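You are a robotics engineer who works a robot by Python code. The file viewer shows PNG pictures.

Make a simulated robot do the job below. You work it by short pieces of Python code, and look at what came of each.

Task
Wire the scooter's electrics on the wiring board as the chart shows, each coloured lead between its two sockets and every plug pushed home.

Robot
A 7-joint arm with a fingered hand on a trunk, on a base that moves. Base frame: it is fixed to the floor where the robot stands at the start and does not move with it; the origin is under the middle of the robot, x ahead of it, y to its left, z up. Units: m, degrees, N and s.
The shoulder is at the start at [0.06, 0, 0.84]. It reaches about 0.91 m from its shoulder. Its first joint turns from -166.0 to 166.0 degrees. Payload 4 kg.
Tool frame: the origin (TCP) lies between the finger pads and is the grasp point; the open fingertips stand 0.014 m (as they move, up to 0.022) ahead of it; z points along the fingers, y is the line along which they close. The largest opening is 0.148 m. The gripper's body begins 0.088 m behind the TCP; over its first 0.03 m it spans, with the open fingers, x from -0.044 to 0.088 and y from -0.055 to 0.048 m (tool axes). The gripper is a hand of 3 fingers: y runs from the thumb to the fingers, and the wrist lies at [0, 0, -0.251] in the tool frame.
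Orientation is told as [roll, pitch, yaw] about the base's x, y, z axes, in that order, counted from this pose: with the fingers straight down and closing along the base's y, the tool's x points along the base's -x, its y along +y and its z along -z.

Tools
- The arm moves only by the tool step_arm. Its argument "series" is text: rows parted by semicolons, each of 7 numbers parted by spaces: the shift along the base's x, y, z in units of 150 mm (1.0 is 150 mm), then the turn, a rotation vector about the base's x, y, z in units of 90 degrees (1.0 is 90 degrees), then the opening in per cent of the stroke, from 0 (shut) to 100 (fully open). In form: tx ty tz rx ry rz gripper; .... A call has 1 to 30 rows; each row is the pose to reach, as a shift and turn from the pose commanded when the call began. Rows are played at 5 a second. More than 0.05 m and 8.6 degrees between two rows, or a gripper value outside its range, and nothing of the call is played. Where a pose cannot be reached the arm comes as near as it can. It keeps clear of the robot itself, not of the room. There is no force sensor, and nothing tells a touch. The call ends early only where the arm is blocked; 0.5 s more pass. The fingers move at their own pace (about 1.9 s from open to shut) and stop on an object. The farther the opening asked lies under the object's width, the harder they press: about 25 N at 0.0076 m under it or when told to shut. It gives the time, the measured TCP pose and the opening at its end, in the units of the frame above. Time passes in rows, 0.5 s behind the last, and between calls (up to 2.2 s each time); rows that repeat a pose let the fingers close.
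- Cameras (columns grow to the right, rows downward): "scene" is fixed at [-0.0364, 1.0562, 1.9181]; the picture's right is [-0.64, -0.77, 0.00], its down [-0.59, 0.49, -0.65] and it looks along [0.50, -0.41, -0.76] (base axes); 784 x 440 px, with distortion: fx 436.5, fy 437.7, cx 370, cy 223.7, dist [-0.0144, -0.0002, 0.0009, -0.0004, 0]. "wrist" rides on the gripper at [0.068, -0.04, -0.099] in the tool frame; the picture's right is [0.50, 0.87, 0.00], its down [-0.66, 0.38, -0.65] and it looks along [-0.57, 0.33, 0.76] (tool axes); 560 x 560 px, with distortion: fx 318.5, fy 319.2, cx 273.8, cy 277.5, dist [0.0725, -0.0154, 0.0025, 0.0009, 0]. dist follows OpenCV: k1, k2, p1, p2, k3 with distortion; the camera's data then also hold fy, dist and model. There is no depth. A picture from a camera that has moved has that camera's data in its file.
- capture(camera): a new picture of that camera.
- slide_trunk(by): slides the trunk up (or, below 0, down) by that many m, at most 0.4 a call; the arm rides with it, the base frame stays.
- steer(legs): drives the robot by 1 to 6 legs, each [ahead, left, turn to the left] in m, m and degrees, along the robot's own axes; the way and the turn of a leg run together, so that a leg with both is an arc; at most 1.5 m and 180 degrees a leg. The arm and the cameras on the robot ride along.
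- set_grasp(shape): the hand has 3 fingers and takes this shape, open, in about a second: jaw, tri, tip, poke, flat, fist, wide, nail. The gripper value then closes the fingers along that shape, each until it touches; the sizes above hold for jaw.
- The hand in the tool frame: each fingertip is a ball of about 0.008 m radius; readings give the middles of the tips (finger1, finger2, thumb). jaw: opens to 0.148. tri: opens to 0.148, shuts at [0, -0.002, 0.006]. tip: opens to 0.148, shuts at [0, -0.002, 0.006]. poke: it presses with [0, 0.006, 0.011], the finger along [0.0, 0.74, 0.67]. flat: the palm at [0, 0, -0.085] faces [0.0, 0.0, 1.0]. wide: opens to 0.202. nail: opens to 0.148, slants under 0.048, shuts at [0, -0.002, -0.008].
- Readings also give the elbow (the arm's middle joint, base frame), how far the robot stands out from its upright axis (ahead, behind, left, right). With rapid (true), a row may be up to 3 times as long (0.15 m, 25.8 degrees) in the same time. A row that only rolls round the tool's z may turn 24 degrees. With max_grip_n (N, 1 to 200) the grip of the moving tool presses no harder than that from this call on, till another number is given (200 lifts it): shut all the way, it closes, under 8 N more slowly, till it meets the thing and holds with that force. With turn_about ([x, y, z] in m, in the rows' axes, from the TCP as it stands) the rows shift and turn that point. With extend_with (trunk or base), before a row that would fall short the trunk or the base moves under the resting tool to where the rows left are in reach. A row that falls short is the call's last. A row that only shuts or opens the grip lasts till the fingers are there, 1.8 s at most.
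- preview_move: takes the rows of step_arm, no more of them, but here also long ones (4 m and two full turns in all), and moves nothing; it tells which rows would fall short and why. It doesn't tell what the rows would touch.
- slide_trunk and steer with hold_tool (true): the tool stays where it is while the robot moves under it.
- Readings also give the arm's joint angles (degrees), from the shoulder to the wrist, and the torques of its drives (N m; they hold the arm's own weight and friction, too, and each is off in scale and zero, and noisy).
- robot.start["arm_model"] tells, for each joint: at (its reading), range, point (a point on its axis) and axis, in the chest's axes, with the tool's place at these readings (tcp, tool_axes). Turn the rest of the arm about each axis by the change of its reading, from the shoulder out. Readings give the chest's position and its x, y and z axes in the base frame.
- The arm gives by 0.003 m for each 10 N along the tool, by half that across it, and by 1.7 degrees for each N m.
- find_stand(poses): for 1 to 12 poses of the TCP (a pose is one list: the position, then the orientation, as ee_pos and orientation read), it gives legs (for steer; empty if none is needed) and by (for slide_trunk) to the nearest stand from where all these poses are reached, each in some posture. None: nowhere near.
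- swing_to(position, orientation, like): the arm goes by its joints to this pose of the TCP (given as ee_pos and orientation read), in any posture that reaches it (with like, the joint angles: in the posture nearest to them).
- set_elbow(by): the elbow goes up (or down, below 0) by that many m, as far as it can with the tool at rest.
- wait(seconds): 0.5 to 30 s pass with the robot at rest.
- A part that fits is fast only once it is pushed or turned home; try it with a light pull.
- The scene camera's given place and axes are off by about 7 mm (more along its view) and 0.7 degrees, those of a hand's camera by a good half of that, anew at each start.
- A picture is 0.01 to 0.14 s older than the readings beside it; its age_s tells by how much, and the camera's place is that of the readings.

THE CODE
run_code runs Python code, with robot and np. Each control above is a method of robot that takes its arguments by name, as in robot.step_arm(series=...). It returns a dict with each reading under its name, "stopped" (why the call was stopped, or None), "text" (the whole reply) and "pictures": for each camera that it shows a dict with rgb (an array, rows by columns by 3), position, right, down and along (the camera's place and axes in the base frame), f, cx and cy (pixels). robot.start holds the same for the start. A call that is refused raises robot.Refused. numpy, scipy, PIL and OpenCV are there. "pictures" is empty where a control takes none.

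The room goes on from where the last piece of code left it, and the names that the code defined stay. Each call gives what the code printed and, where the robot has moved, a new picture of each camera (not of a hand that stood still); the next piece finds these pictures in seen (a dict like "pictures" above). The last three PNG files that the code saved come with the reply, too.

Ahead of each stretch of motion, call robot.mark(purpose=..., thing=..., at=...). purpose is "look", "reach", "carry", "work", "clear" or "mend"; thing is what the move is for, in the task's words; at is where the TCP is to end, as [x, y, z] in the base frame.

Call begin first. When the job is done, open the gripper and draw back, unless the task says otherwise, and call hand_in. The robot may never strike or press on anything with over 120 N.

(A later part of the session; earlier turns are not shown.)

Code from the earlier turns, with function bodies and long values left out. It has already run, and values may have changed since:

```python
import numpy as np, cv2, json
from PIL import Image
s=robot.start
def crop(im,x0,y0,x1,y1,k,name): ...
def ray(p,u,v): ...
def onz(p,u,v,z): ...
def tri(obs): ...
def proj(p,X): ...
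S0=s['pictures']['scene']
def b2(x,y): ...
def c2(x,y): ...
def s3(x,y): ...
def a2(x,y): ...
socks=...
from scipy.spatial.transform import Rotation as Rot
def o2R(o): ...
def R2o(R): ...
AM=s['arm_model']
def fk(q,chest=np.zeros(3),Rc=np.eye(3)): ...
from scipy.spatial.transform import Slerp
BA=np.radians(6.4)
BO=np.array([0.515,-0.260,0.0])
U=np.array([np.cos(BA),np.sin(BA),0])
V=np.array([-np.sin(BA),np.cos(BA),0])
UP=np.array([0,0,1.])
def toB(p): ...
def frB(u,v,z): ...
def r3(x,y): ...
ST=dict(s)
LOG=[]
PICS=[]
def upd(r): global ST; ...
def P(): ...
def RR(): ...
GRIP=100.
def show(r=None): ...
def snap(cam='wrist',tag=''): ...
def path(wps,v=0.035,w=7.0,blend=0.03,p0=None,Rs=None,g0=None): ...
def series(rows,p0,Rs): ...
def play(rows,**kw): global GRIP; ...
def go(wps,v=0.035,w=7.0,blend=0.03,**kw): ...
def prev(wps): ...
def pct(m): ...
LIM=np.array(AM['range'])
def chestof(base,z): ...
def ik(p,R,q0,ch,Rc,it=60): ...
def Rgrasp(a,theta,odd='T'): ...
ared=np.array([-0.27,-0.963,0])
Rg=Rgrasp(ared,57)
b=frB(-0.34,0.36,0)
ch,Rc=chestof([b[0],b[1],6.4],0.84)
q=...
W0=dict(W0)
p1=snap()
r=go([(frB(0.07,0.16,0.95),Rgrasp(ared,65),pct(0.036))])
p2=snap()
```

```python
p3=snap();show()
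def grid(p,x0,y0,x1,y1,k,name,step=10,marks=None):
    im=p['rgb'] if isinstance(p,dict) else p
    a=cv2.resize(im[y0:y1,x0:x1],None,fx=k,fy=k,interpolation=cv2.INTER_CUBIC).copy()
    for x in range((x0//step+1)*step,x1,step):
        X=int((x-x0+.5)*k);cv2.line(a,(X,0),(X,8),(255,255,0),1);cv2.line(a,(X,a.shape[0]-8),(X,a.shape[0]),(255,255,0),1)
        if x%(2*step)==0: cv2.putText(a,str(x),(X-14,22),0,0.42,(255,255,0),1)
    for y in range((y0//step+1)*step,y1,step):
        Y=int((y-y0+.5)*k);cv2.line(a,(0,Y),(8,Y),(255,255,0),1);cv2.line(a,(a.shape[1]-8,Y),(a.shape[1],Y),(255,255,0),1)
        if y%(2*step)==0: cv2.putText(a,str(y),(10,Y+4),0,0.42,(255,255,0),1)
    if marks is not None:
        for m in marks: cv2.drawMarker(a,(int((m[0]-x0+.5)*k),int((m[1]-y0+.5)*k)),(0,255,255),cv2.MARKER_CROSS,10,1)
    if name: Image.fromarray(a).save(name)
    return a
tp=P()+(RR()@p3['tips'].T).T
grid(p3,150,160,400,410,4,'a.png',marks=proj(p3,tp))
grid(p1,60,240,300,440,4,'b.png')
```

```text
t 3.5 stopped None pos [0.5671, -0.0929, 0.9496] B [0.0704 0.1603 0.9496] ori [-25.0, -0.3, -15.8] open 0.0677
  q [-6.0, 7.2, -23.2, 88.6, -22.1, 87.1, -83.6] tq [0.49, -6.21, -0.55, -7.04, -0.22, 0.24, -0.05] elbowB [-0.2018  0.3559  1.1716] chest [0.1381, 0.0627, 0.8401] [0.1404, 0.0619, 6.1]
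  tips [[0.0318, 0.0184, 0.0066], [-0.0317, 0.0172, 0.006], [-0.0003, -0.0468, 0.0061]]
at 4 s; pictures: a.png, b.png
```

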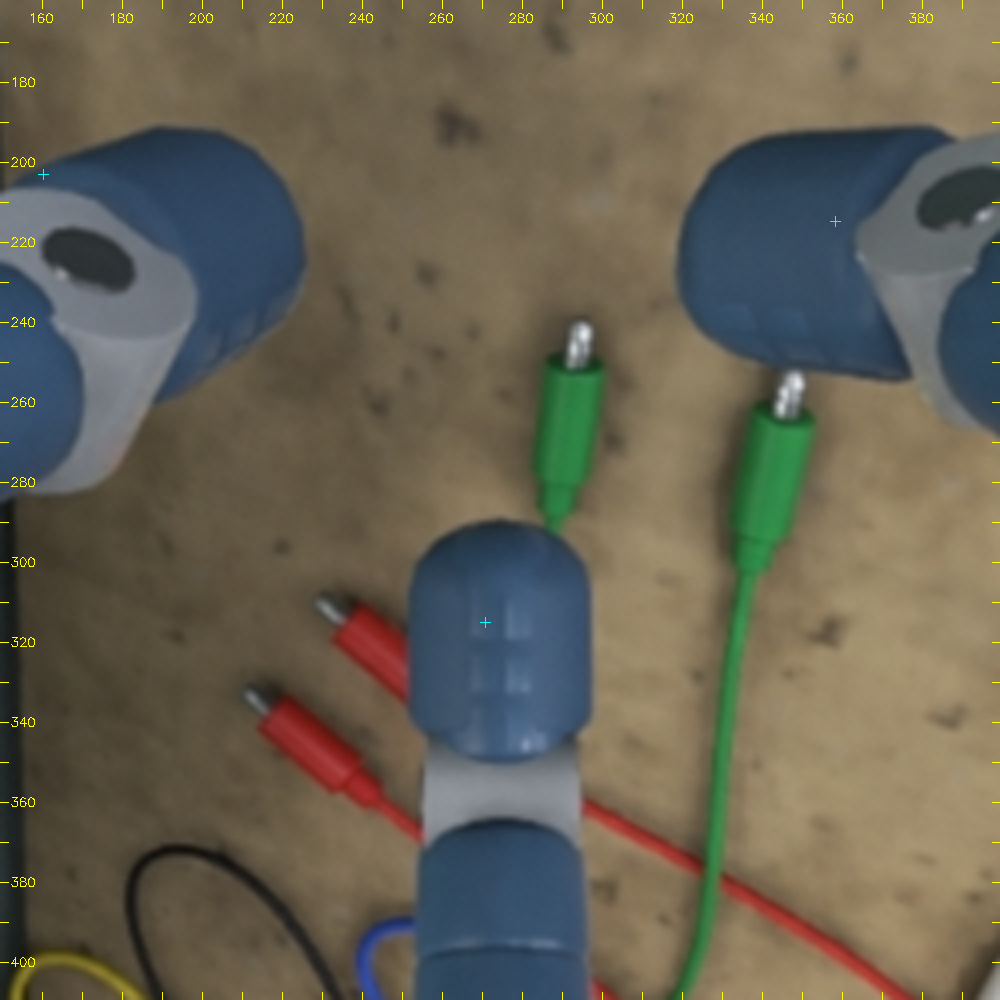

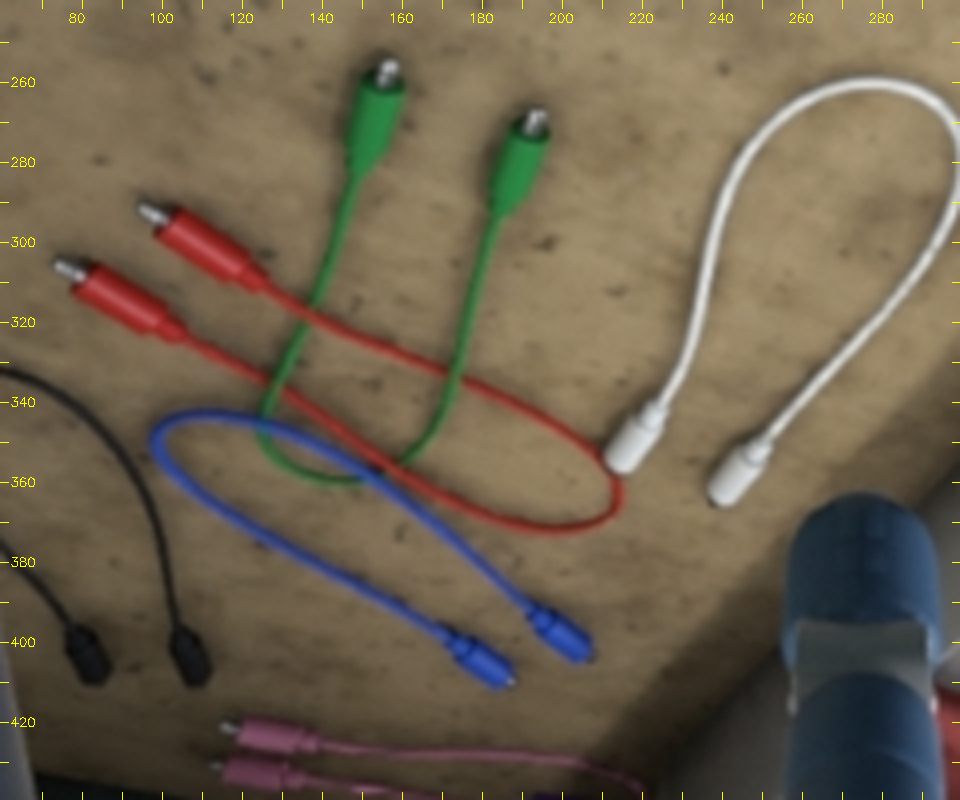

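```python
r=robot.capture(camera='wrist');print({k:v for k,v in r.items() if k!='pictures'}); print({k:v for k,v in r['pictures']['wrist'].items() if k!='rgb'})
upd(robot.wait(seconds=0.5));show()
p3=snap()
tp=P()+(RR()@p3['tips'].T).T
grid(p3,150,160,400,410,4,'a.png',marks=proj(p3,tp))
ob={'g1tip':[(W0,*c2(558,128)),(p1,156.5,255.5),(p3,294.7,241.5)],'g2tip':[(W0,*c2(666,149)),(p1,193.7,268),(p3,348,253.5)],
'g1boot':[(p1,148.5,284),(p3,288,290)],'g2boot':[(p1,184,294),(p3,336.5,303)],
'r1tip':[(W0,*c2(325,259)),(p1,74,305),(p3,211.5,331.5)],'r2tip':[(W0,*c2(385,220)),(p1,95,291.5),(p3,229.5,309.5)],'r1boot':[(p1,106,324),(p3,244,360)]}
for k,o in ob.items():
    x,e=tri(o);print(k,toB(x),np.array(e))
```

```text
{'stopped': None, 'text': 'taken', 'taken': ''}
{'position': array([ 0.5029, -0.0681,  1.0561]), 'right': array([-0.2685,  0.8908, -0.3663]), 'down': array([0.7984, 0.4186, 0.4328]), 'along': array([ 0.5389, -0.1762, -0.8236]), 'f': 318.5, 'cx': 273.8, 'cy': 277.5, 'fy': 319.2, 'dist': array([ 0.0725, -0.0154,  0.0025,  0.0009,  0.    ]), 'model': 'radial', 'age_s': 0.026}
t 4.5 stopped None pos [0.5671, -0.0927, 0.9492] B [0.0704 0.1604 0.9492] ori [-25.0, -0.1, -15.7] open 0.0338
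  q [-6.0, 7.2, -23.2, 88.6, -22.1, 87.1, -83.7] tq [0.31, -6.73, -0.73, -7.09, -0.32, 0.07, -0.01] elbowB [-0.2018  0.3559  1.1716] chest [0.1382, 0.0628, 0.8401] [0.1405, 0.0619, 6.1]
  tips [[0.0186, 0.0101, 0.0053], [-0.0186, 0.0095, 0.0059], [0.0003, -0.0246, 0.0057]]
g1tip [0.1114 0.1366 0.8347] [0.0024 0.0019 0.003 ]
g2tip [0.1067 0.1777 0.8364] [0.0024 0.0019 0.0033]
g1boot [0.16   0.1404 0.8291] [0.0018 0.0018]
g2boot [0.155  0.1826 0.8297] [0.0018 0.0018]
r1tip [0.2363 0.072  0.8344] [0.0028 0.0019 0.0028]
r2tip [0.2008 0.089  0.8335] [0.0021 0.0014 0.0023]
r1boot [0.2668 0.1103 0.8232] [0.0007 0.0007]
at 5 s; pictures: scene, wrist, a.png
```

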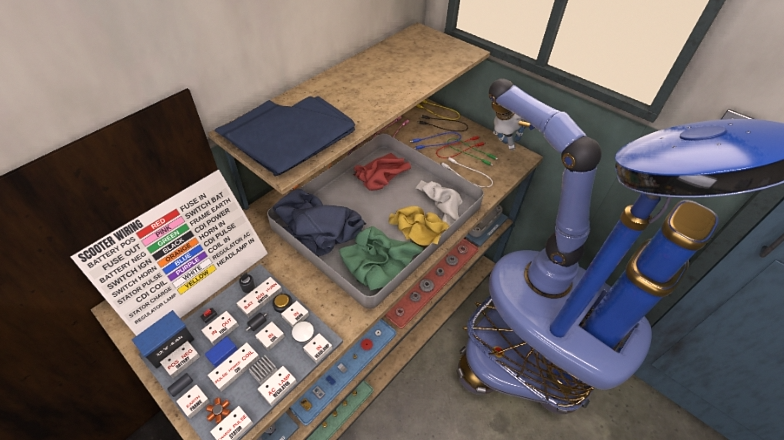

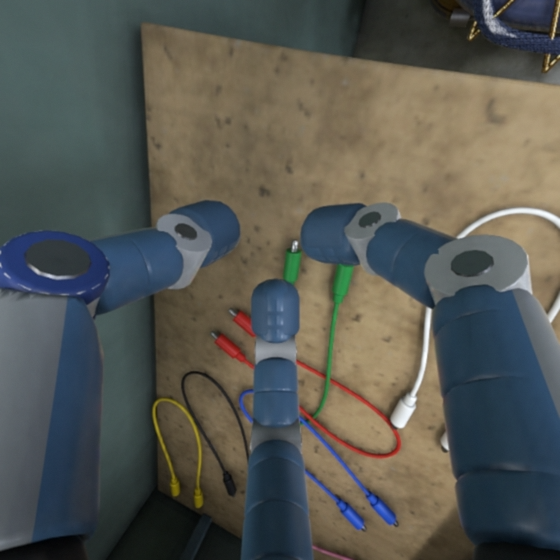

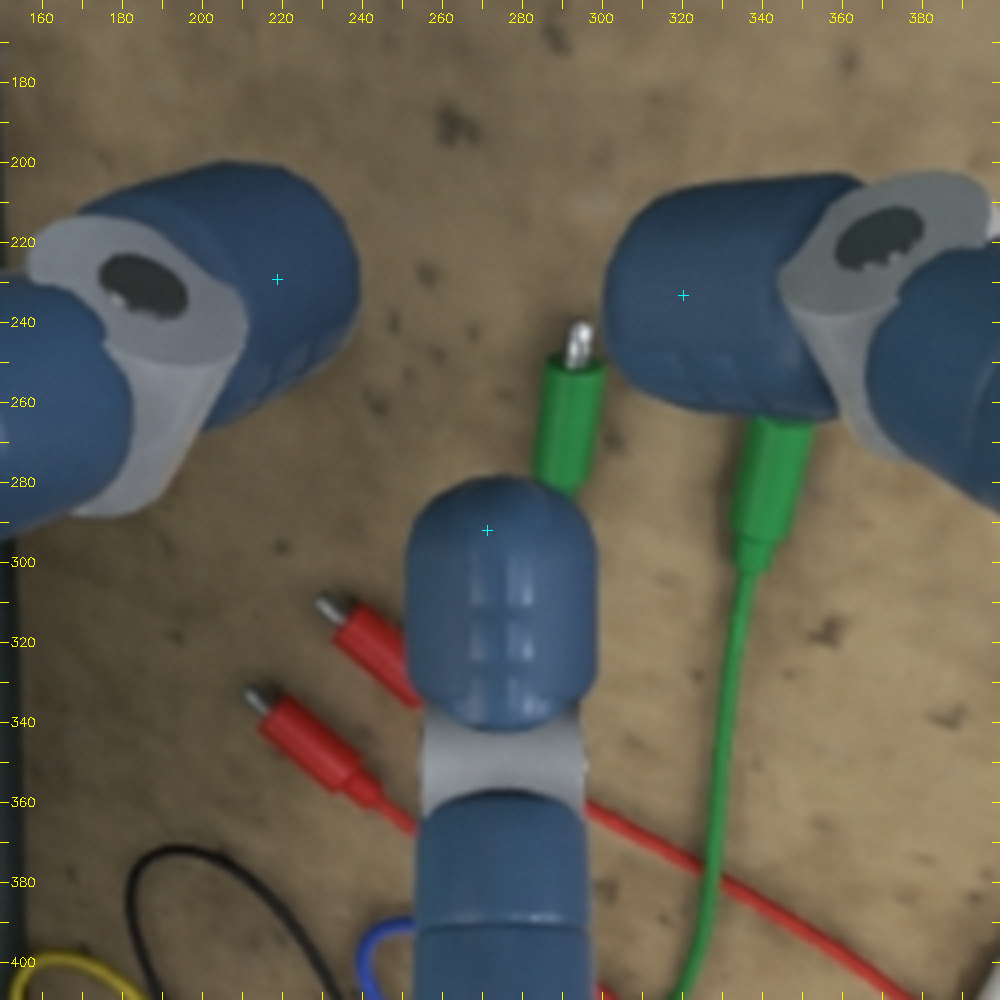

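```python
ared=frB(0.2363,0.072,0)-frB(0.2668,0.1103,0)
tipw=onz(p3,211.5,331.5,0.83);bw=onz(p3,244,360,0.83);print(toB(tipw),toB(bw))
t2=onz(p1,95,291.5,0.83);b2_=onz(p1,126,311,0.83);print(toB(t2),toB(b2_))
ared=(t2-b2_);ared/=np.linalg.norm(ared);print(ared)
Rg=Rgrasp(ared,52)
G=t2-0.031*ared
pre=G-Rg@np.array([0,0.008,0.006])-0.065*Rg[:,2]
ch,Rc=chestof(ST['robot x, y, heading'],0.84);q=ST['joint angles']
for p,R,g in path([(pre,Rg,None),(pre+0.065*Rg[:,2],Rg,None)]):
    q,e,pts=ik(p,R,q,ch,Rc);print(toB(p),toB(pts[5]),round(e,4))
```

```text
[0.2389 0.0728 0.83  ] [0.2584 0.1133 0.83  ]
[0.2037 0.0873 0.83  ] [0.2207 0.1272 0.83  ]
[-0.2862 -0.9582  0.    ]
[0.0799 0.1598 0.9457] [0.1206 0.2609 1.1714] 0.0001
[0.102  0.1584 0.9377] [0.1457 0.2658 1.16  ] 0.0
[0.1336 0.1564 0.9262] [0.1815 0.2727 1.143 ] 0.0
[0.1651 0.1544 0.9147] [0.2172 0.2794 1.1257] 0.0
[0.1967 0.1524 0.9032] [0.2528 0.2858 1.1079] 0.0
[0.2197 0.1467 0.8884] [0.2789 0.2864 1.088 ] 0.0
[0.2229 0.1325 0.8662] [0.2833 0.2745 1.0638] 0.0
[0.2173 0.1192 0.8476] [0.2776 0.2612 1.0452] 0.0
[0.2148 0.1134 0.8397] [0.2751 0.2555 1.0373] 0.0001
at 5 s; pictures: none, as the robot has not moved
```

```python
Rg=Rgrasp(ared,45)
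Pg=G-Rg@np.array([0,0.008,0.006])
pre=Pg-0.02*U+0.012*V+0.03*UP
wps=[(Pg-0.08*U+0.03*V+0.05*UP,Rg,None),(pre,Rg,None)]
q=ST['joint angles']
for p,R,g in path(wps):
    q,e,pts=ik(p,R,q,ch,Rc);w=toB(pts[5]);print(toB(p),w,round(np.hypot(0.31-w[0],max(0,1.10-w[2])),3))
r=go(wps,v=0.03);show()
p4=snap()
tp=P()+(RR()@p4['tips'].T).T
grid(p4,150,160,400,410,4,'a.png',marks=proj(p4,tp))
```

```text
[0.0769 0.1589 0.9433] [0.1195 0.2643 1.1667] 0.19
[0.0919 0.1552 0.9295] [0.1419 0.2767 1.1431] 0.168
[0.1134 0.1499 0.9099] [0.1733 0.293  1.1068] 0.137
[0.137  0.1437 0.8926] [0.204  0.3019 1.0752] 0.109
[0.165  0.1356 0.88  ] [0.2343 0.2987 1.0573] 0.087
[0.1862 0.1293 0.8729] [0.2555 0.2924 1.0502] 0.074
[0.1953 0.1265 0.8699] [0.2646 0.2896 1.0472] 0.07
t 6.6 stopped None pos [0.6929, -0.1141, 0.8701] B [0.1931 0.1252 0.8701] ori [-44.8, 0.3, -16.8] open 0.0338
  q [-5.1, 36.9, -21.7, 68.8, -31.4, 85.8, -75.7] tq [0.01, -11.69, -2.75, -6.5, -0.56, 0.21, -0.02] elbowB [-0.049   0.3661  1.0877] chest [0.1382, 0.0628, 0.8401] [0.1405, 0.0619, 6.1]
  tips [[0.0213, 0.0132, 0.0065], [-0.0217, 0.0126, 0.0059], [0.0, -0.0262, 0.0062]]
at 7 s; pictures: scene, wrist, a.png
```

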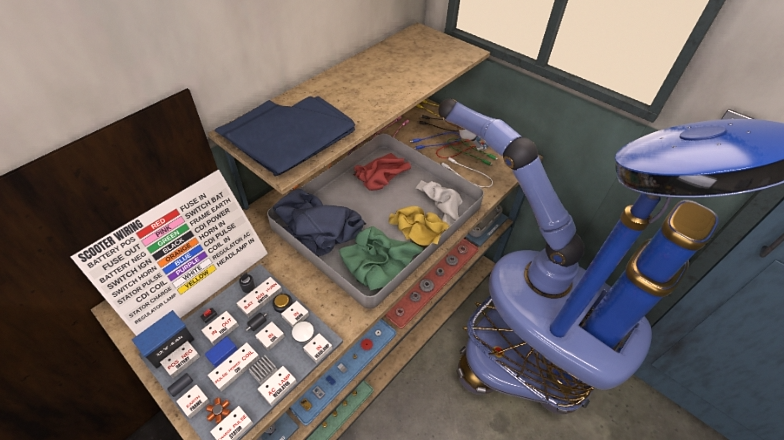

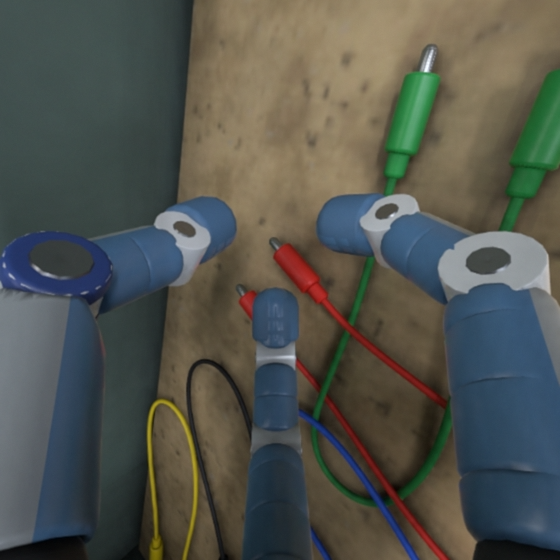

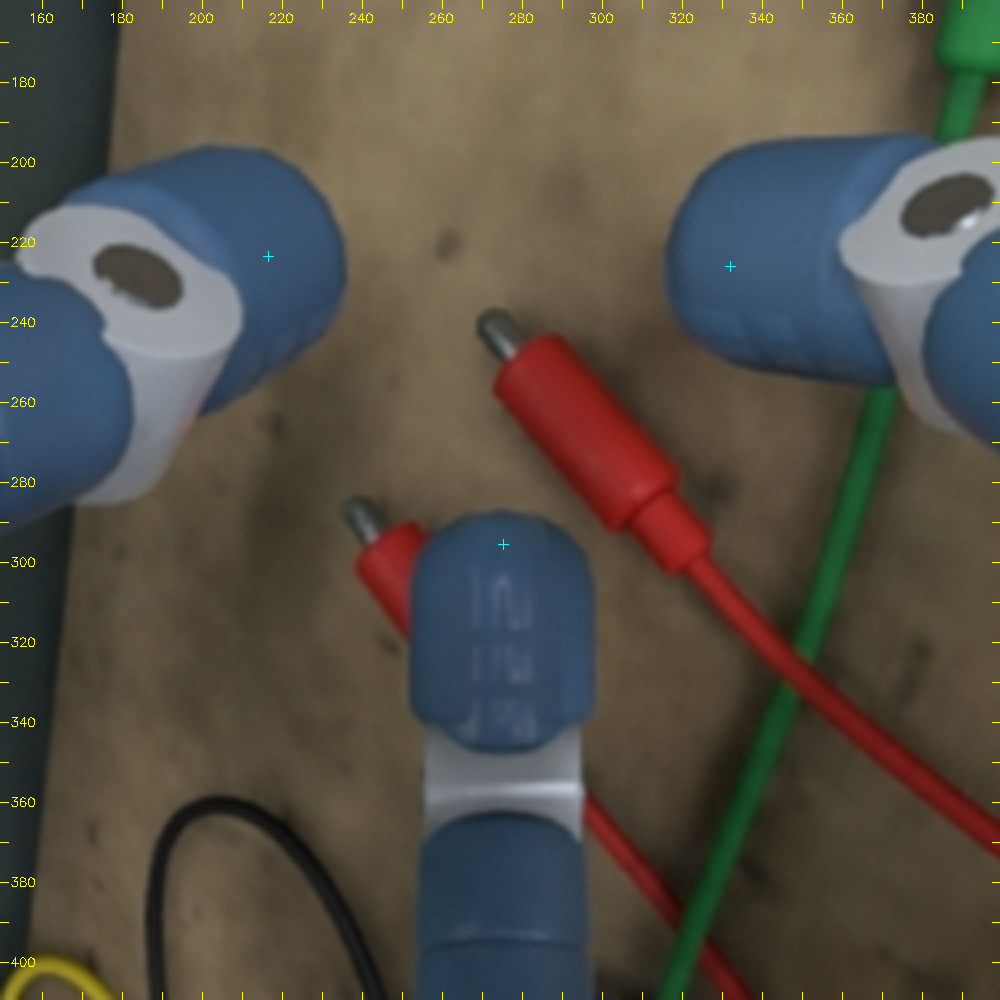

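```python
def camR(p): return np.array([p['right'],p['down'],p['along']]).T
for p in [W0,p1,p2,p3,p4]:
    print(p['R'].T@(p['position']-p['P']), (p['R'].T@camR(p)).T.ravel())
def mask_wood(p):
    im=p['rgb'].astype(int);r,g,b=im[...,0],im[...,1],im[...,2]
    m=(r>g+3)&(g>b+6)&(r<g*1.45)&(g<b*1.75)
    return cv2.erode(m.astype(np.uint8),np.ones((5,5),np.uint8))
def ortho(p,z,ur,vr,res,rgb=True):
    uu,vv=np.meshgrid(np.arange(ur[1],ur[0],-res),np.arange(vr[1],vr[0],-res),indexing='ij')
    X=BO+uu[...,None]*U+vv[...,None]*V+z*UP
    c=(X-p['position'])@camR(p)
    x=c[...,0]/c[...,2];y=c[...,1]/c[...,2];r2=x*x+y*y;k1,k2,q1,q2,k3=p['dist']
    f=1+k1*r2+k2*r2*r2
    mx=(p['f']*(x*f+2*q1*x*y+q2*(r2+2*x*x))+p['cx']).astype(np.float32);my=(p['fy']*(y*f+q1*(r2+2*y*y)+2*q2*x*y)+p['cy']).astype(np.float32)
    bad=(c[...,2]<=0.01)|(r2>2.2);mx[bad]=-10;my[bad]=-10
    return cv2.remap(p['rgb'],mx,my,cv2.INTER_CUBIC),mx,my
ims=[ortho(p,0.822,(0.0,0.35),(0.0,0.37),0.0007)[0] for p in [W0,p1,p3,p4]]
Image.fromarray(np.vstack([np.hstack(ims[:2]),np.hstack(ims[2:])])).save('a.png')
```

```text
[ 0.0682 -0.0402 -0.1001] [ 0.4985  0.8669  0.0023 -0.6549  0.3783 -0.6542 -0.568   0.3246  0.7564]
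[ 0.0673 -0.0397 -0.0978] [ 0.499   0.8665  0.0008 -0.6555  0.3781 -0.6537 -0.5668  0.3257  0.7567]
[ 0.068  -0.0394 -0.0995] [ 0.5019  0.8648 -0.0017 -0.6571  0.3801 -0.6509 -0.5623  0.3278  0.759 ]
[ 0.0684 -0.0396 -0.0997] [ 0.5002  0.8659 -0.0007 -0.6561  0.3786 -0.6529 -0.5651  0.327   0.7573]
[ 0.0671 -0.0394 -0.1009] [ 0.4997  0.8661  0.0003 -0.6566  0.379  -0.6521 -0.565   0.3256  0.7581]
at 7 s; pictures: a.png
```

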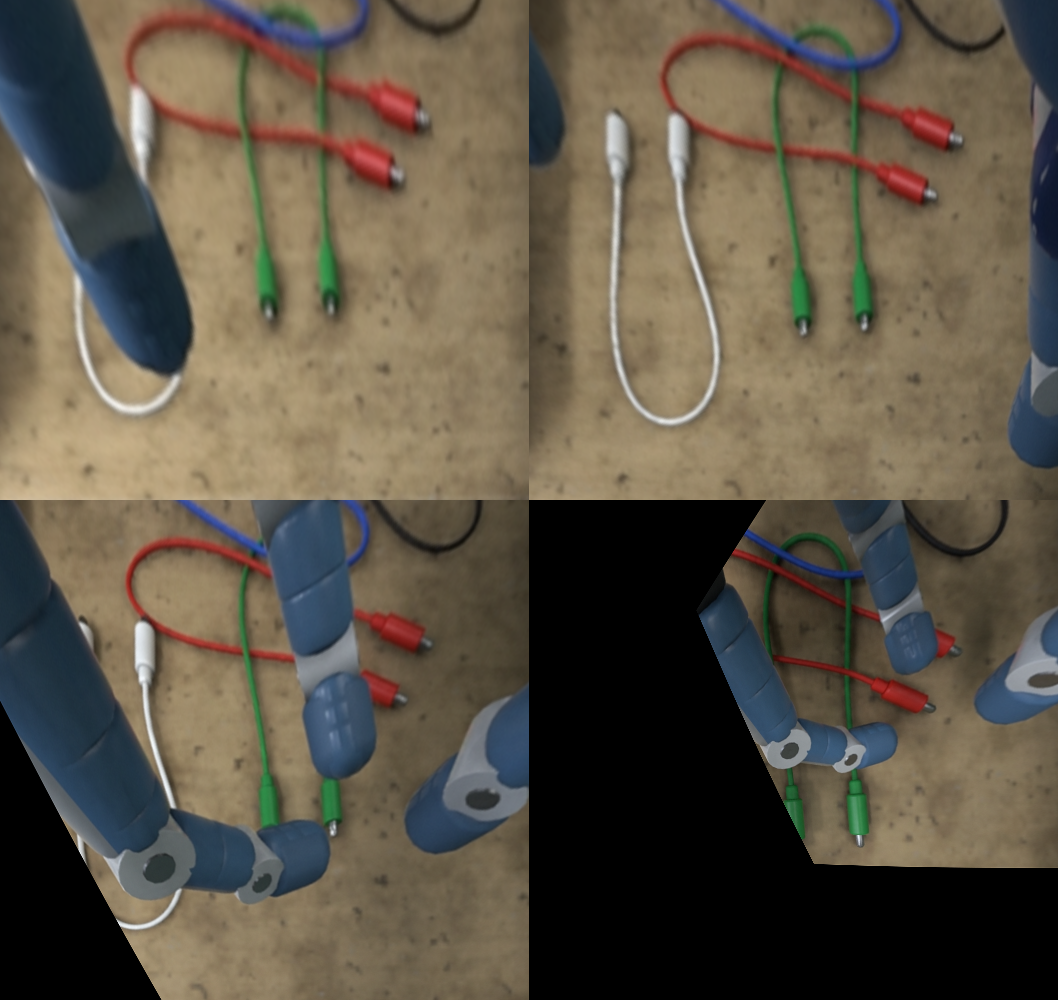

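```python
from scipy.optimize import least_squares
def bandpass(im):
    g=np.log(im.astype(np.float32).mean(2)+8)
    return cv2.GaussianBlur(g,(0,0),1.6)-cv2.GaussianBlur(g,(0,0),7)
def match_plane(pa,pb,z,ur,vr,res=0.0005,h=22,sr=36,thr=0.72,maskf=mask_wood,nmax=120):
    A,ax,ay=ortho(pa,z,ur,vr,res);B,bx,by=ortho(pb,z,ur,vr,res)
    ma=cv2.remap(maskf(pa),ax,ay,cv2.INTER_NEAREST);mb=cv2.remap(maskf(pb),bx,by,cv2.INTER_NEAREST)
    fa,fb=bandpass(A),bandpass(B)
    ea=cv2.erode(ma,np.ones((2*h+9,2*h+9),np.uint8));eb=cv2.erode(mb,np.ones((2*h+1,2*h+1),np.uint8))
    m=(ea&mb).copy();k=h+sr+1;m[:k]=0;m[-k:]=0;m[:,:k]=0;m[:,-k:]=0
    c=cv2.goodFeaturesToTrack(fa,nmax,0.01,16,mask=m,blockSize=11)
    out=[]
    if c is None: return np.zeros((0,5))
    for x,y in c[:,0].astype(int):
        res_=cv2.matchTemplate(fb[y-h-sr:y+h+sr+1,x-h-sr:x+h+sr+1],fa[y-h:y+h+1,x-h:x+h+1],cv2.TM_CCOEFF_NORMED)
        _,mv,_,(i,j)=cv2.minMaxLoc(res_)
        if mv<thr or i in(0,2*sr) or j in(0,2*sr): continue
        dx=0.5*(res_[j,i-1]-res_[j,i+1])/(res_[j,i-1]-2*mv+res_[j,i+1]);dy=0.5*(res_[j-1,i]-res_[j+1,i])/(res_[j-1,i]-2*mv+res_[j+1,i])
        X,Y=x+i-sr+dx,y+j-sr+dy
        if not eb[int(Y),int(X)]: continue
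        out.append([ax[y,x],ay[y,x],cv2.getRectSubPix(bx,(1,1),(float(X),float(Y)))[0,0],cv2.getRectSubPix(by,(1,1),(float(X),float(Y)))[0,0],mv])
    return np.array(out).reshape(-1,5)
def und(p,uv):
    K=np.array([[p['f'],0,p['cx']],[0,p['fy'],p['cy']],[0,0,1.]])
    n=cv2.undistortPoints(np.array(uv,float).reshape(-1,1,2),K,np.array(p['dist'],float))[:,0]
    return np.c_[n,np.ones(len(n))]
def orth(M):
    u,_,vt=np.linalg.svd(M);return u@vt
CAL=[W0,p1,p3,p4];MAT=[]
for i in range(4):
    for j in range(i):
        m=match_plane(CAL[i],CAL[j],0.822,(-0.02,0.5),(-0.02,0.4));print(i,j,len(m))
        if len(m): MAT.append((i,j,m,0))
def bundle(CAL,MAT,nz=1,z0=(0.822,),x0=None):
    n=len(CAL);Rs=[orth(camR(p)) for p in CAL];ts=[np.array(p['position']) for p in CAL]
    N=[(und(CAL[i],m[:,:2]),und(CAL[j],m[:,2:4])) for i,j,m,k in MAT]
    def cams(x):
        dR=Rot.from_rotvec(x[3:6]).as_matrix();o=[]
        for i in range(n):
            e=x[6+nz+6*i:12+nz+6*i]
            o.append((ts[i]+Rs[i]@x[:3]+e[:3],Rot.from_rotvec(e[3:]).as_matrix()@Rs[i]@dR))
        return o
    def f(x):
        C=cams(x);r=[]
        for (i,j,m,k),(a,b) in zip(MAT,N):
            d=a@C[i][1].T;X=C[i][0]+d*((x[6+k]-C[i][0][2])/d[:,2])[:,None]
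            c=(X-C[j][0])@C[j][1];r.append(((c[:,:2]/c[:,2:]-b[:,:2])*318/0.4).ravel())
        e=x[6+nz:].reshape(-1,6)
        return np.concatenate(r+[(e[:,:3]/0.0005).ravel(),(e[:,3:]/np.radians(0.1)).ravel(),x[:3]/0.004,x[3:6]/np.radians(0.4)])
    x=np.zeros(6+nz+6*n);x[6:6+nz]=z0
    sol=least_squares(f,x,loss='soft_l1',x_scale=0.001)
    cov=np.linalg.inv(sol.jac.T@sol.jac)
    print('dt mm',sol.x[:3]*1e3,'dr deg',np.degrees(sol.x[3:6]),'z',sol.x[6:6+nz],'med res',np.median(np.abs(sol.fun)))
    print('sd',np.sqrt(np.diag(cov))[:6+nz]*1e3)
    return sol.x,cams(sol.x)
xc,Cs=bundle(CAL,MAT);print(xc[7:].reshape(-1,6)*1e3)
```

```text
1 0 115
2 0 108
2 1 110
3 0 92
3 1 65
3 2 54
dt mm [ 1.4399 -1.6592  8.5991] dr deg [0.4658 0.0455 0.1184] z [0.8178] med res 0.11556043997011121
sd [2.1466 2.9066 1.4547 1.4744 1.8746 1.9965 1.9446]
[[-0.0042 -0.0987 -0.4994  0.4671  0.8319  0.9918]
 [ 0.0683  0.0734  1.2154 -0.048  -0.218   0.0378]
 [-0.0848  0.2465 -0.2356 -0.0998 -0.9632 -0.2519]
 [ 0.0201 -0.2142  0.1064 -0.5663  0.2248 -0.629 ]]
at 7 s; pictures: none, as the robot has not moved
```

```python
MT=np.array([0.068,-0.0395,-0.0995]); MR=orth(np.array([[0.5,0.866,0],[-0.6561,0.3788,-0.6527],[-0.5652,0.3263,0.7576]]).T)
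DT=xc[:3].copy();DR=Rot.from_rotvec(xc[3:6]).as_matrix()
def setcam(p,t,R):
    q=dict(p);q['position']=t;q['right'],q['down'],q['along']=R.T;return q
def avgpose(p):
    R=orth(orth(camR(p))@MR.T+p['R']); t=0.5*(p['P']+np.array(p['position'])-R@MT); return t,R
def fix(p):
    t,R=avgpose(p); q=setcam(p,t+R@(MT+MR@DT),R@MR@DR); q['P']=t;q['R']=R;return q
def toolcam(p): return setcam(p,MT+MR@DT,MR@DR)
def circ(p,c,r,n=24):
    c=np.array(c,float);d=c-p['position'];d/=np.linalg.norm(d);a=np.cross(d,[0.3,0.5,0.8]);a/=np.linalg.norm(a);b=np.cross(d,a)
    return proj(p,[c+r*(a*np.cos(t)+b*np.sin(t)) for t in np.linspace(0,2*np.pi,n,endpoint=False)])
def draw(a,pts,x0,y0,k,col=(0,255,255),closed=False):
    q=((np.array(pts)-[x0,y0]+.5)*k*16).astype(np.int32);cv2.polylines(a,[q],closed,col,1,cv2.LINE_AA,4)
a=grid(p4,150,160,400,410,4,None)
for t in p4['tips']: draw(a,circ(toolcam(p4),t,0.008),150,160,4,closed=True)
Image.fromarray(a).save('a.png')
C4=setcam(p4,*Cs[3]);C3=setcam(p3,*Cs[2]);C1=setcam(p1,*Cs[1])
print('g1tip',[toB(x) if i==0 else x for i,x in enumerate(tri([(C1,156.5,255.5),(C3,294.7,241),(C4,431,45)]))])
print('r2tip',[toB(x) if i==0 else x for i,x in enumerate(tri([(C1,95,291.5),(C3,229.5,309),(C4,271,238.5)]))])
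for nm,q in dict(tip=(271,238),f1=(273.5,255.5),f2=(288,243.5),r1=(304,292.5),r2=(319.5,278),b1=(318,303),b2=(327.5,294)).items(): print(nm,toB(onz(C4,*q,0.824)))
grid(p4,370,30,470,200,6,'b.png')
```

```text
g1tip [array([0.1113, 0.138 , 0.8258]), [0.0004415203696427025, 0.00021485254804344385, 0.00023603400172325962]]
r2tip [array([0.1986, 0.0906, 0.8259]), [0.0002725518539942114, 0.00046732312530823917, 0.0002318760304197971]]
tip [0.1993 0.0891 0.824 ]
f1 [0.2079 0.0933 0.824 ]
f2 [0.1982 0.1006 0.824 ]
r1 [0.2193 0.1177 0.824 ]
r2 [0.208  0.1237 0.824 ]
b1 [0.2209 0.127  0.824 ]
b2 [0.2139 0.1304 0.824 ]
at 7 s; pictures: a.png, b.png
```

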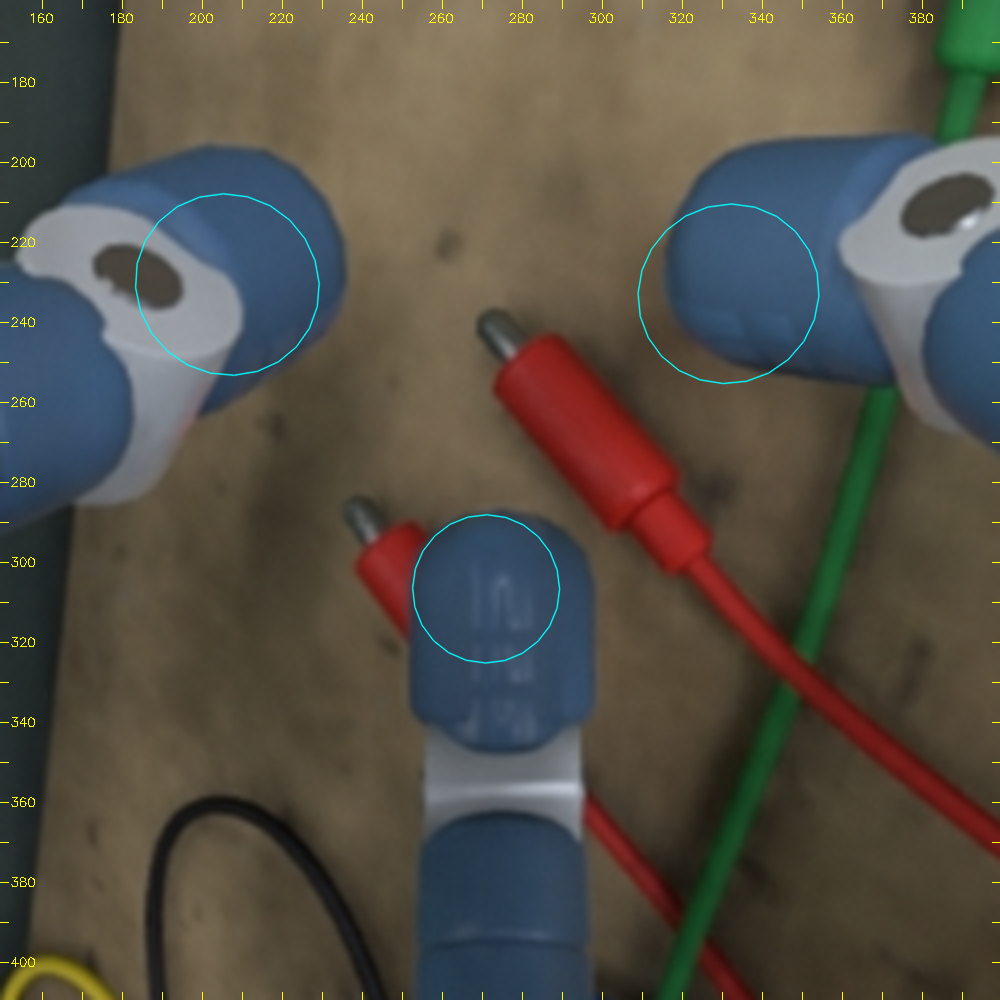

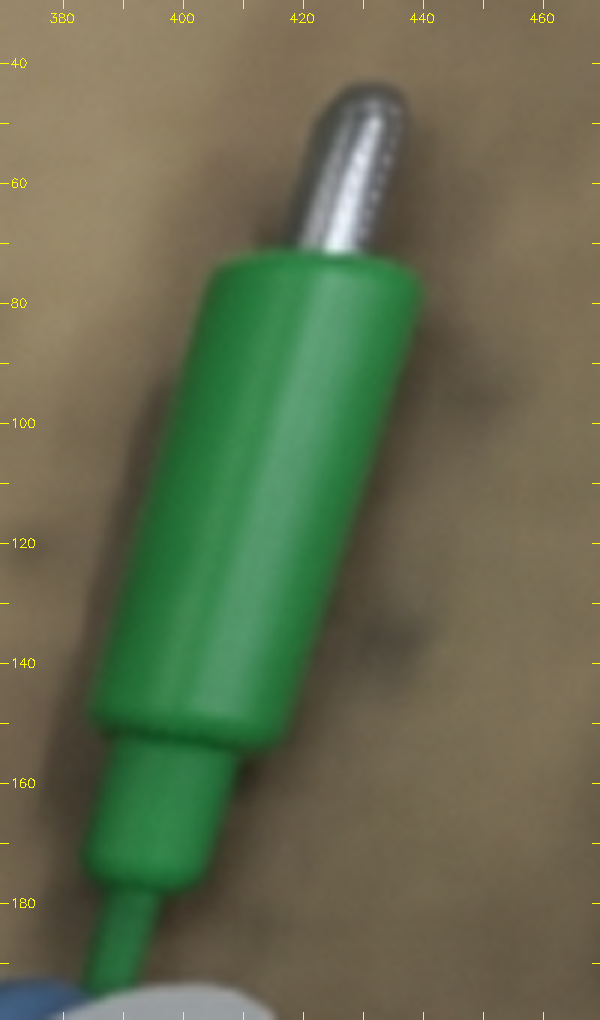

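```python
def bundle(CAL,MAT,z0=(0.82,),pri=((-0.0007,0.0,0.0),(0.0003,0.0012,0.006))):
    nz=len(z0);n=len(CAL);pp=[avgpose(p) for p in CAL];Rs=[R@MR for t,R in pp];ts=[t+R@MT for t,R in pp]
    N=[(und(CAL[i],m[:,:2]),und(CAL[j],m[:,2:4])) for i,j,m,k in MAT]
    def cams(x):
        dR=Rot.from_rotvec(x[3:6]).as_matrix();o=[]
        for i in range(n):
            e=x[6+nz+6*i:12+nz+6*i]
            o.append((ts[i]+Rs[i]@x[:3]+e[:3],Rot.from_rotvec(e[3:]).as_matrix()@Rs[i]@dR))
        return o
    def f(x):
        C=cams(x);r=[]
        for (i,j,m,k),(a,b) in zip(MAT,N):
            d=a@C[i][1].T;X=C[i][0]+d*((x[6+k]-C[i][0][2])/d[:,2])[:,None]
            c=(X-C[j][0])@C[j][1];r.append(((c[:,:2]/c[:,2:]-b[:,:2])*318/0.4).ravel())
        r=np.concatenate(r);r=np.sign(r)*np.sqrt(2*(np.sqrt(1+r*r)-1))
        e=x[6+nz:].reshape(-1,6)
        return np.concatenate([r,(e[:,:3]/0.0005).ravel(),(e[:,3:]/np.radians(0.1)).ravel(),(x[:3]-pri[0])/pri[1],x[3:6]/np.radians(0.4)])
    x=np.zeros(6+nz+6*n);x[6:6+nz]=z0
    sol=least_squares(f,x,x_scale=0.001)
    cov=np.linalg.inv(sol.jac.T@sol.jac)
    print('dt mm',sol.x[:3]*1e3,'dr deg',np.degrees(sol.x[3:6]),'z',sol.x[6:6+nz],'med res',np.median(np.abs(sol.fun)))
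    print('sd',np.sqrt(np.diag(cov))[:6+nz]*1e3)
    return sol.x,cams(sol.x)
xc,Cs=bundle(CAL,MAT);print(xc[7:].reshape(-1,6)*1e3)
DT=xc[:3].copy();DR=Rot.from_rotvec(xc[3:6]).as_matrix();ZT=xc[6]
C4=setcam(p4,*Cs[3]);C3=setcam(p3,*Cs[2]);C1=setcam(p1,*Cs[1])
print('g1tip',toB(tri([(C1,156.5,255.5),(C3,294.7,241),(C4,431,45)])[0]),'g1boot',toB(tri([(C3,288,289),(C4,393.5,174)])[0]))
print('r2tip',toB(tri([(C1,95,291.5),(C3,229.5,309),(C4,271,238.5)])[0]),toB(tri([(C1,125.5,311),(C4,322,298)])[0]))
# plug model: s along the axis from the body's front face (pin is +)
PL=dict(pin=0.010,rp=0.0025,L=0.028,r=0.006,boot=0.008,rb=0.0038)
def plug_lines(p,f,a):
    """outline of the plug with front face centre f and axis a"""
    a=np.array(a,float);a/=np.linalg.norm(a);d=f-p['position'];e1=np.cross(a,d);e1/=np.linalg.norm(e1);e2=np.cross(a,e1)
    ring=lambda s_,r:[f+s_*a+r*(e1*np.cos(t)+e2*np.sin(t)) for t in np.linspace(0,2*np.pi,25)]
    L=[ring(0,PL['r']),ring(-PL['L'],PL['r']),ring(-PL['L']-PL['boot'],PL['rb'])]
    for sg in(1,-1):
        L+= [[f+sg*PL['r']*e1,f-PL['L']*a+sg*PL['r']*e1],[f+sg*PL['rp']*e1,f+(PL['pin']-PL['rp'])*a+sg*PL['rp']*e1],[f-PL['L']*a+sg*PL['rb']*e1,f-(PL['L']+PL['boot'])*a+sg*PL['rb']*e1]]
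    return [proj(p,l) for l in L]+[circ(p,f+(PL['pin']-PL['rp'])*a,PL['rp'])]
def overlay(p,box,k,name,plugs=(),tips=False,pts=None):
    a=grid(p,*box,k,None,marks=None if pts is None else proj(p,pts))
    for f,ax in plugs:
        for l in plug_lines(p,np.array(f),ax): draw(a,l,box[0],box[1],k,col=(255,255,0))
    if tips:
        for t in p['tips']: draw(a,circ(toolcam(p),t,0.008),box[0],box[1],k,closed=True)
    if name: Image.fromarray(a).save(name)
    return a
def lying(p,tip,boot,z):
    t=onz(p,*tip,z);b=onz(p,*boot,z);a=(t-b)/np.linalg.norm(t-b);print('length',np.linalg.norm(t-b))
    m=(t+b)/2;return m+a*((PL['pin']+PL['L']+PL['boot'])/2-PL['pin']),a
fg,ag=lying(C4,(431.5,44),(393.5,174),ZT+0.0065)
fr,ar=lying(C4,(271,238),(322,298),ZT+0.0065)
overlay(C4,(370,30,470,200),6,'b.png',[(fg,ag)])
overlay(C4,(170,180,370,340),5,'a.png',[(fr,ar)],tips=True)
print(toB(fr),ar)
```

```text
dt mm [-0.6879 -0.1619  8.004 ] dr deg [0.4179 0.0436 0.0827] z [0.8196] med res 0.11204402046704814
sd [0.294  1.0143 1.3543 1.3282 1.7543 1.8443 0.9876]
[[ 0.0653 -0.2248 -0.1638  0.0062  0.177   0.5369]
 [ 0.1594  0.1215  0.4384  0.0516 -0.245  -0.0321]
 [-0.3474  0.4089 -0.4404  0.5993 -0.4324 -0.0127]
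 [ 0.1227 -0.3056  0.1659 -0.7731  0.4704 -0.8159]]
g1tip [0.1125 0.137  0.8276] g1boot [0.1543 0.1413 0.83  ]
r2tip [0.1998 0.0896 0.8277] [0.2175 0.1282 0.8273]
length 0.04281879118554306
length 0.04301690387155146
[0.2039 0.0961 0.8261] [-0.3132 -0.9497  0.    ]
at 7 s; pictures: b.png, a.png
```

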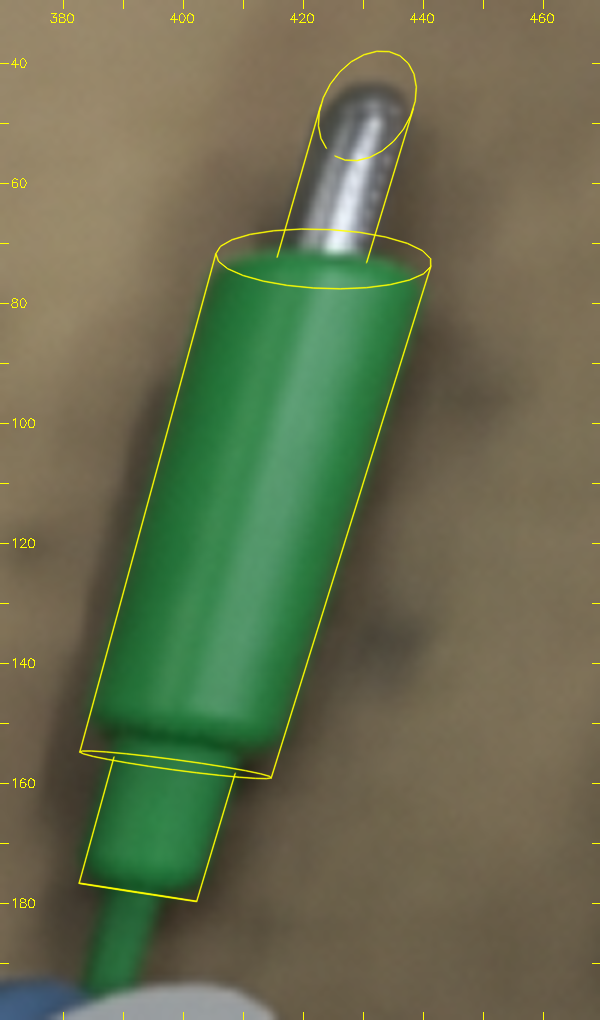

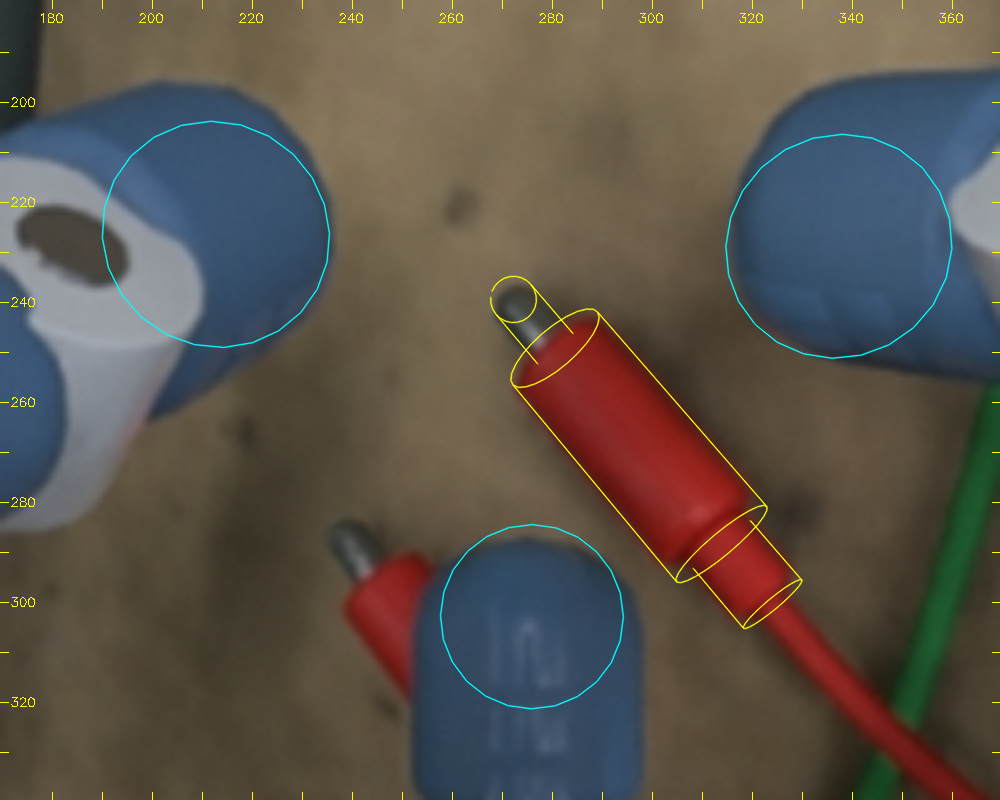

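```python
PL.update(pin=0.0098,L=0.026);ZT=0.820
fr,ar=lying(C4,(271,238),(322,298),ZT+0.0065)
Rg=Rgrasp(ar,45)
G=fr-0.019*ar;G[2]=ZT+0.008
Pg=G-Rg@np.array([0,0.0122,0.006])
r=go([(Pg+0.014*UP-0.002*ar,Rg,pct(0.026)),(Pg,Rg,pct(0.026))],v=0.015,blend=0.006);show();print(Pg)
p5=fix(snap())
overlay(p5,(170,170,380,350),5,'a.png',[(fr,ar)],tips=True)
```

```text
length 0.042880606159096196
t 7.9 stopped None pos [0.7135, -0.1265, 0.8407] B [0.2121 0.1105 0.8407] ori [-45.1, 0.0, -17.9] open 0.0268
  q [-2.9, 42.5, -21.4, 64.4, -30.3, 84.7, -74.8] tq [-0.09, -12.57, -2.81, -6.26, -0.51, 0.17, 0.02] elbowB [-0.0239  0.3584  1.0648] chest [0.1382, 0.0628, 0.8401] [0.1405, 0.0619, 6.1]
  tips [[0.0163, 0.0097, 0.0056], [-0.0171, 0.0095, 0.0052], [-0.0005, -0.0206, 0.0054]]
[ 0.7115 -0.1268  0.8409]
at 8 s; pictures: scene, wrist, a.png
```

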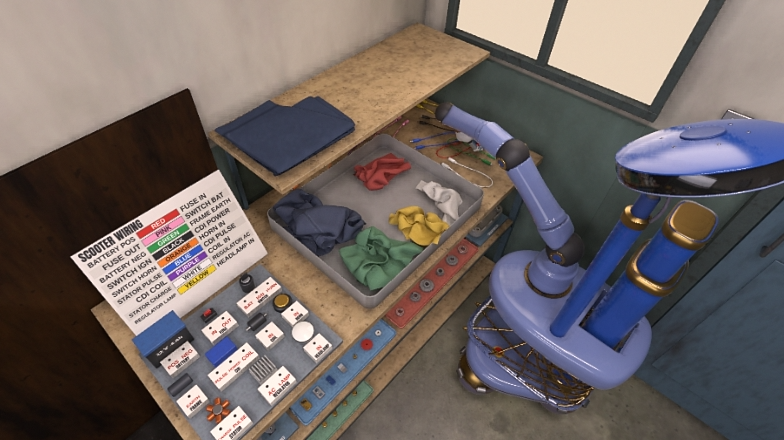

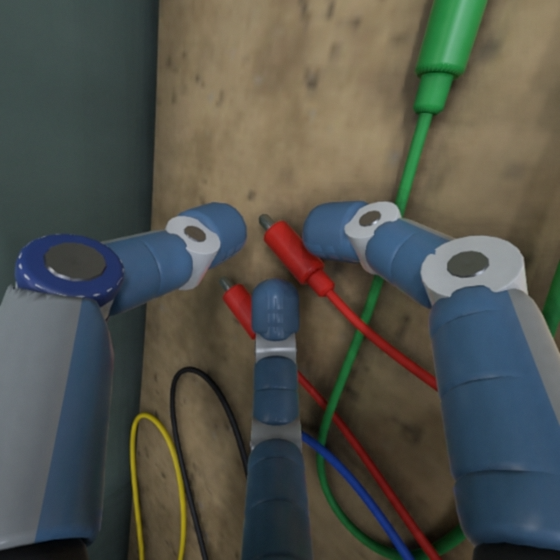

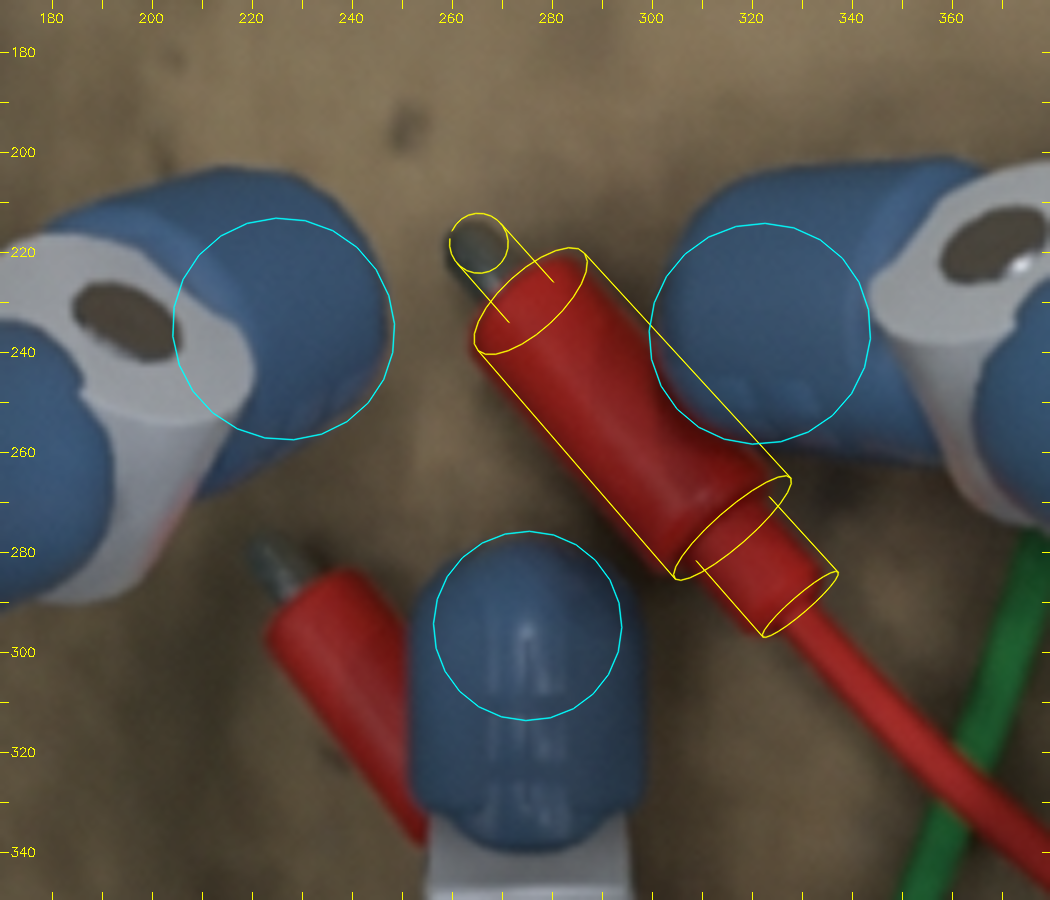

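```python
CP=P();CR=RR()
def play(rows,**kw):
    global GRIP,CP,CR
    for i in range(0,len(rows),30):
        ch=rows[i:i+30]
        r=upd(robot.step_arm(series=series(ch,CP,CR),**kw)); GRIP=ch[-1][2]
        CP,CR=ch[-1][0].copy(),ch[-1][1].copy()
        if r['stopped']:
            print('STOPPED',r['stopped']);CP,CR=P(),RR();break
    return r
def go(wps,v=0.035,w=7.0,blend=0.03,hold=0,**kw):
    rows=path(wps,v,w,blend,p0=CP,Rs=CR);return play(rows+[rows[-1]]*hold,**kw)
def prev(wps):
    rows=[];p,R=CP,CR
    for a,b,g in wps:
        p=p if a is None else np.array(a);R=R if b is None else b;rows.append((p,R,GRIP))
    return robot.preview_move(series=series(rows,CP,CR))['text']
def show(r=None):
    print('t',ST['time_s'],'stopped',ST['stopped'],'B',toB(P()),'ori',ST['orientation'],'open',ST['opening'],'meas-cmd mm',np.round((P()-CP)*1e3,1),np.round(np.degrees(Rot.from_matrix(RR()@CR.T).as_rotvec()),1))
    print('  q',ST['joint angles'],'tq',ST['joint torques'],'chest z',ST['chest position'][2])
    print('  tips',np.round(np.array(ST['fingertips'])*1e3,1).tolist())
pn=CP+np.array([-0.001,0,-0.0025])
r=play([(pn,CR,GRIP),(pn,CR,0)],max_grip_n=10);show()
p6=fix(snap())
overlay(p6,(170,170,380,350),5,'a.png',[(fr,ar)],tips=True)
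```

```text
t 10.0 stopped None B [0.2112 0.1114 0.8393] ori [-45.1, -0.1, -17.9] open 0.0054 meas-cmd mm [0.  0.8 1.1] [-0.  -0.1  0. ]
  q [-3.0, 42.4, -21.4, 65.2, -30.3, 84.2, -74.4] tq [0.4, -12.61, -2.9, -6.53, -0.47, 0.3, -0.01] chest z 0.8401
  tips [[10.0, 4.1, 5.0], [-10.0, 4.9, 4.7], [0.2, -3.6, 3.1]]
at 10 s; pictures: scene, wrist, a.png
```

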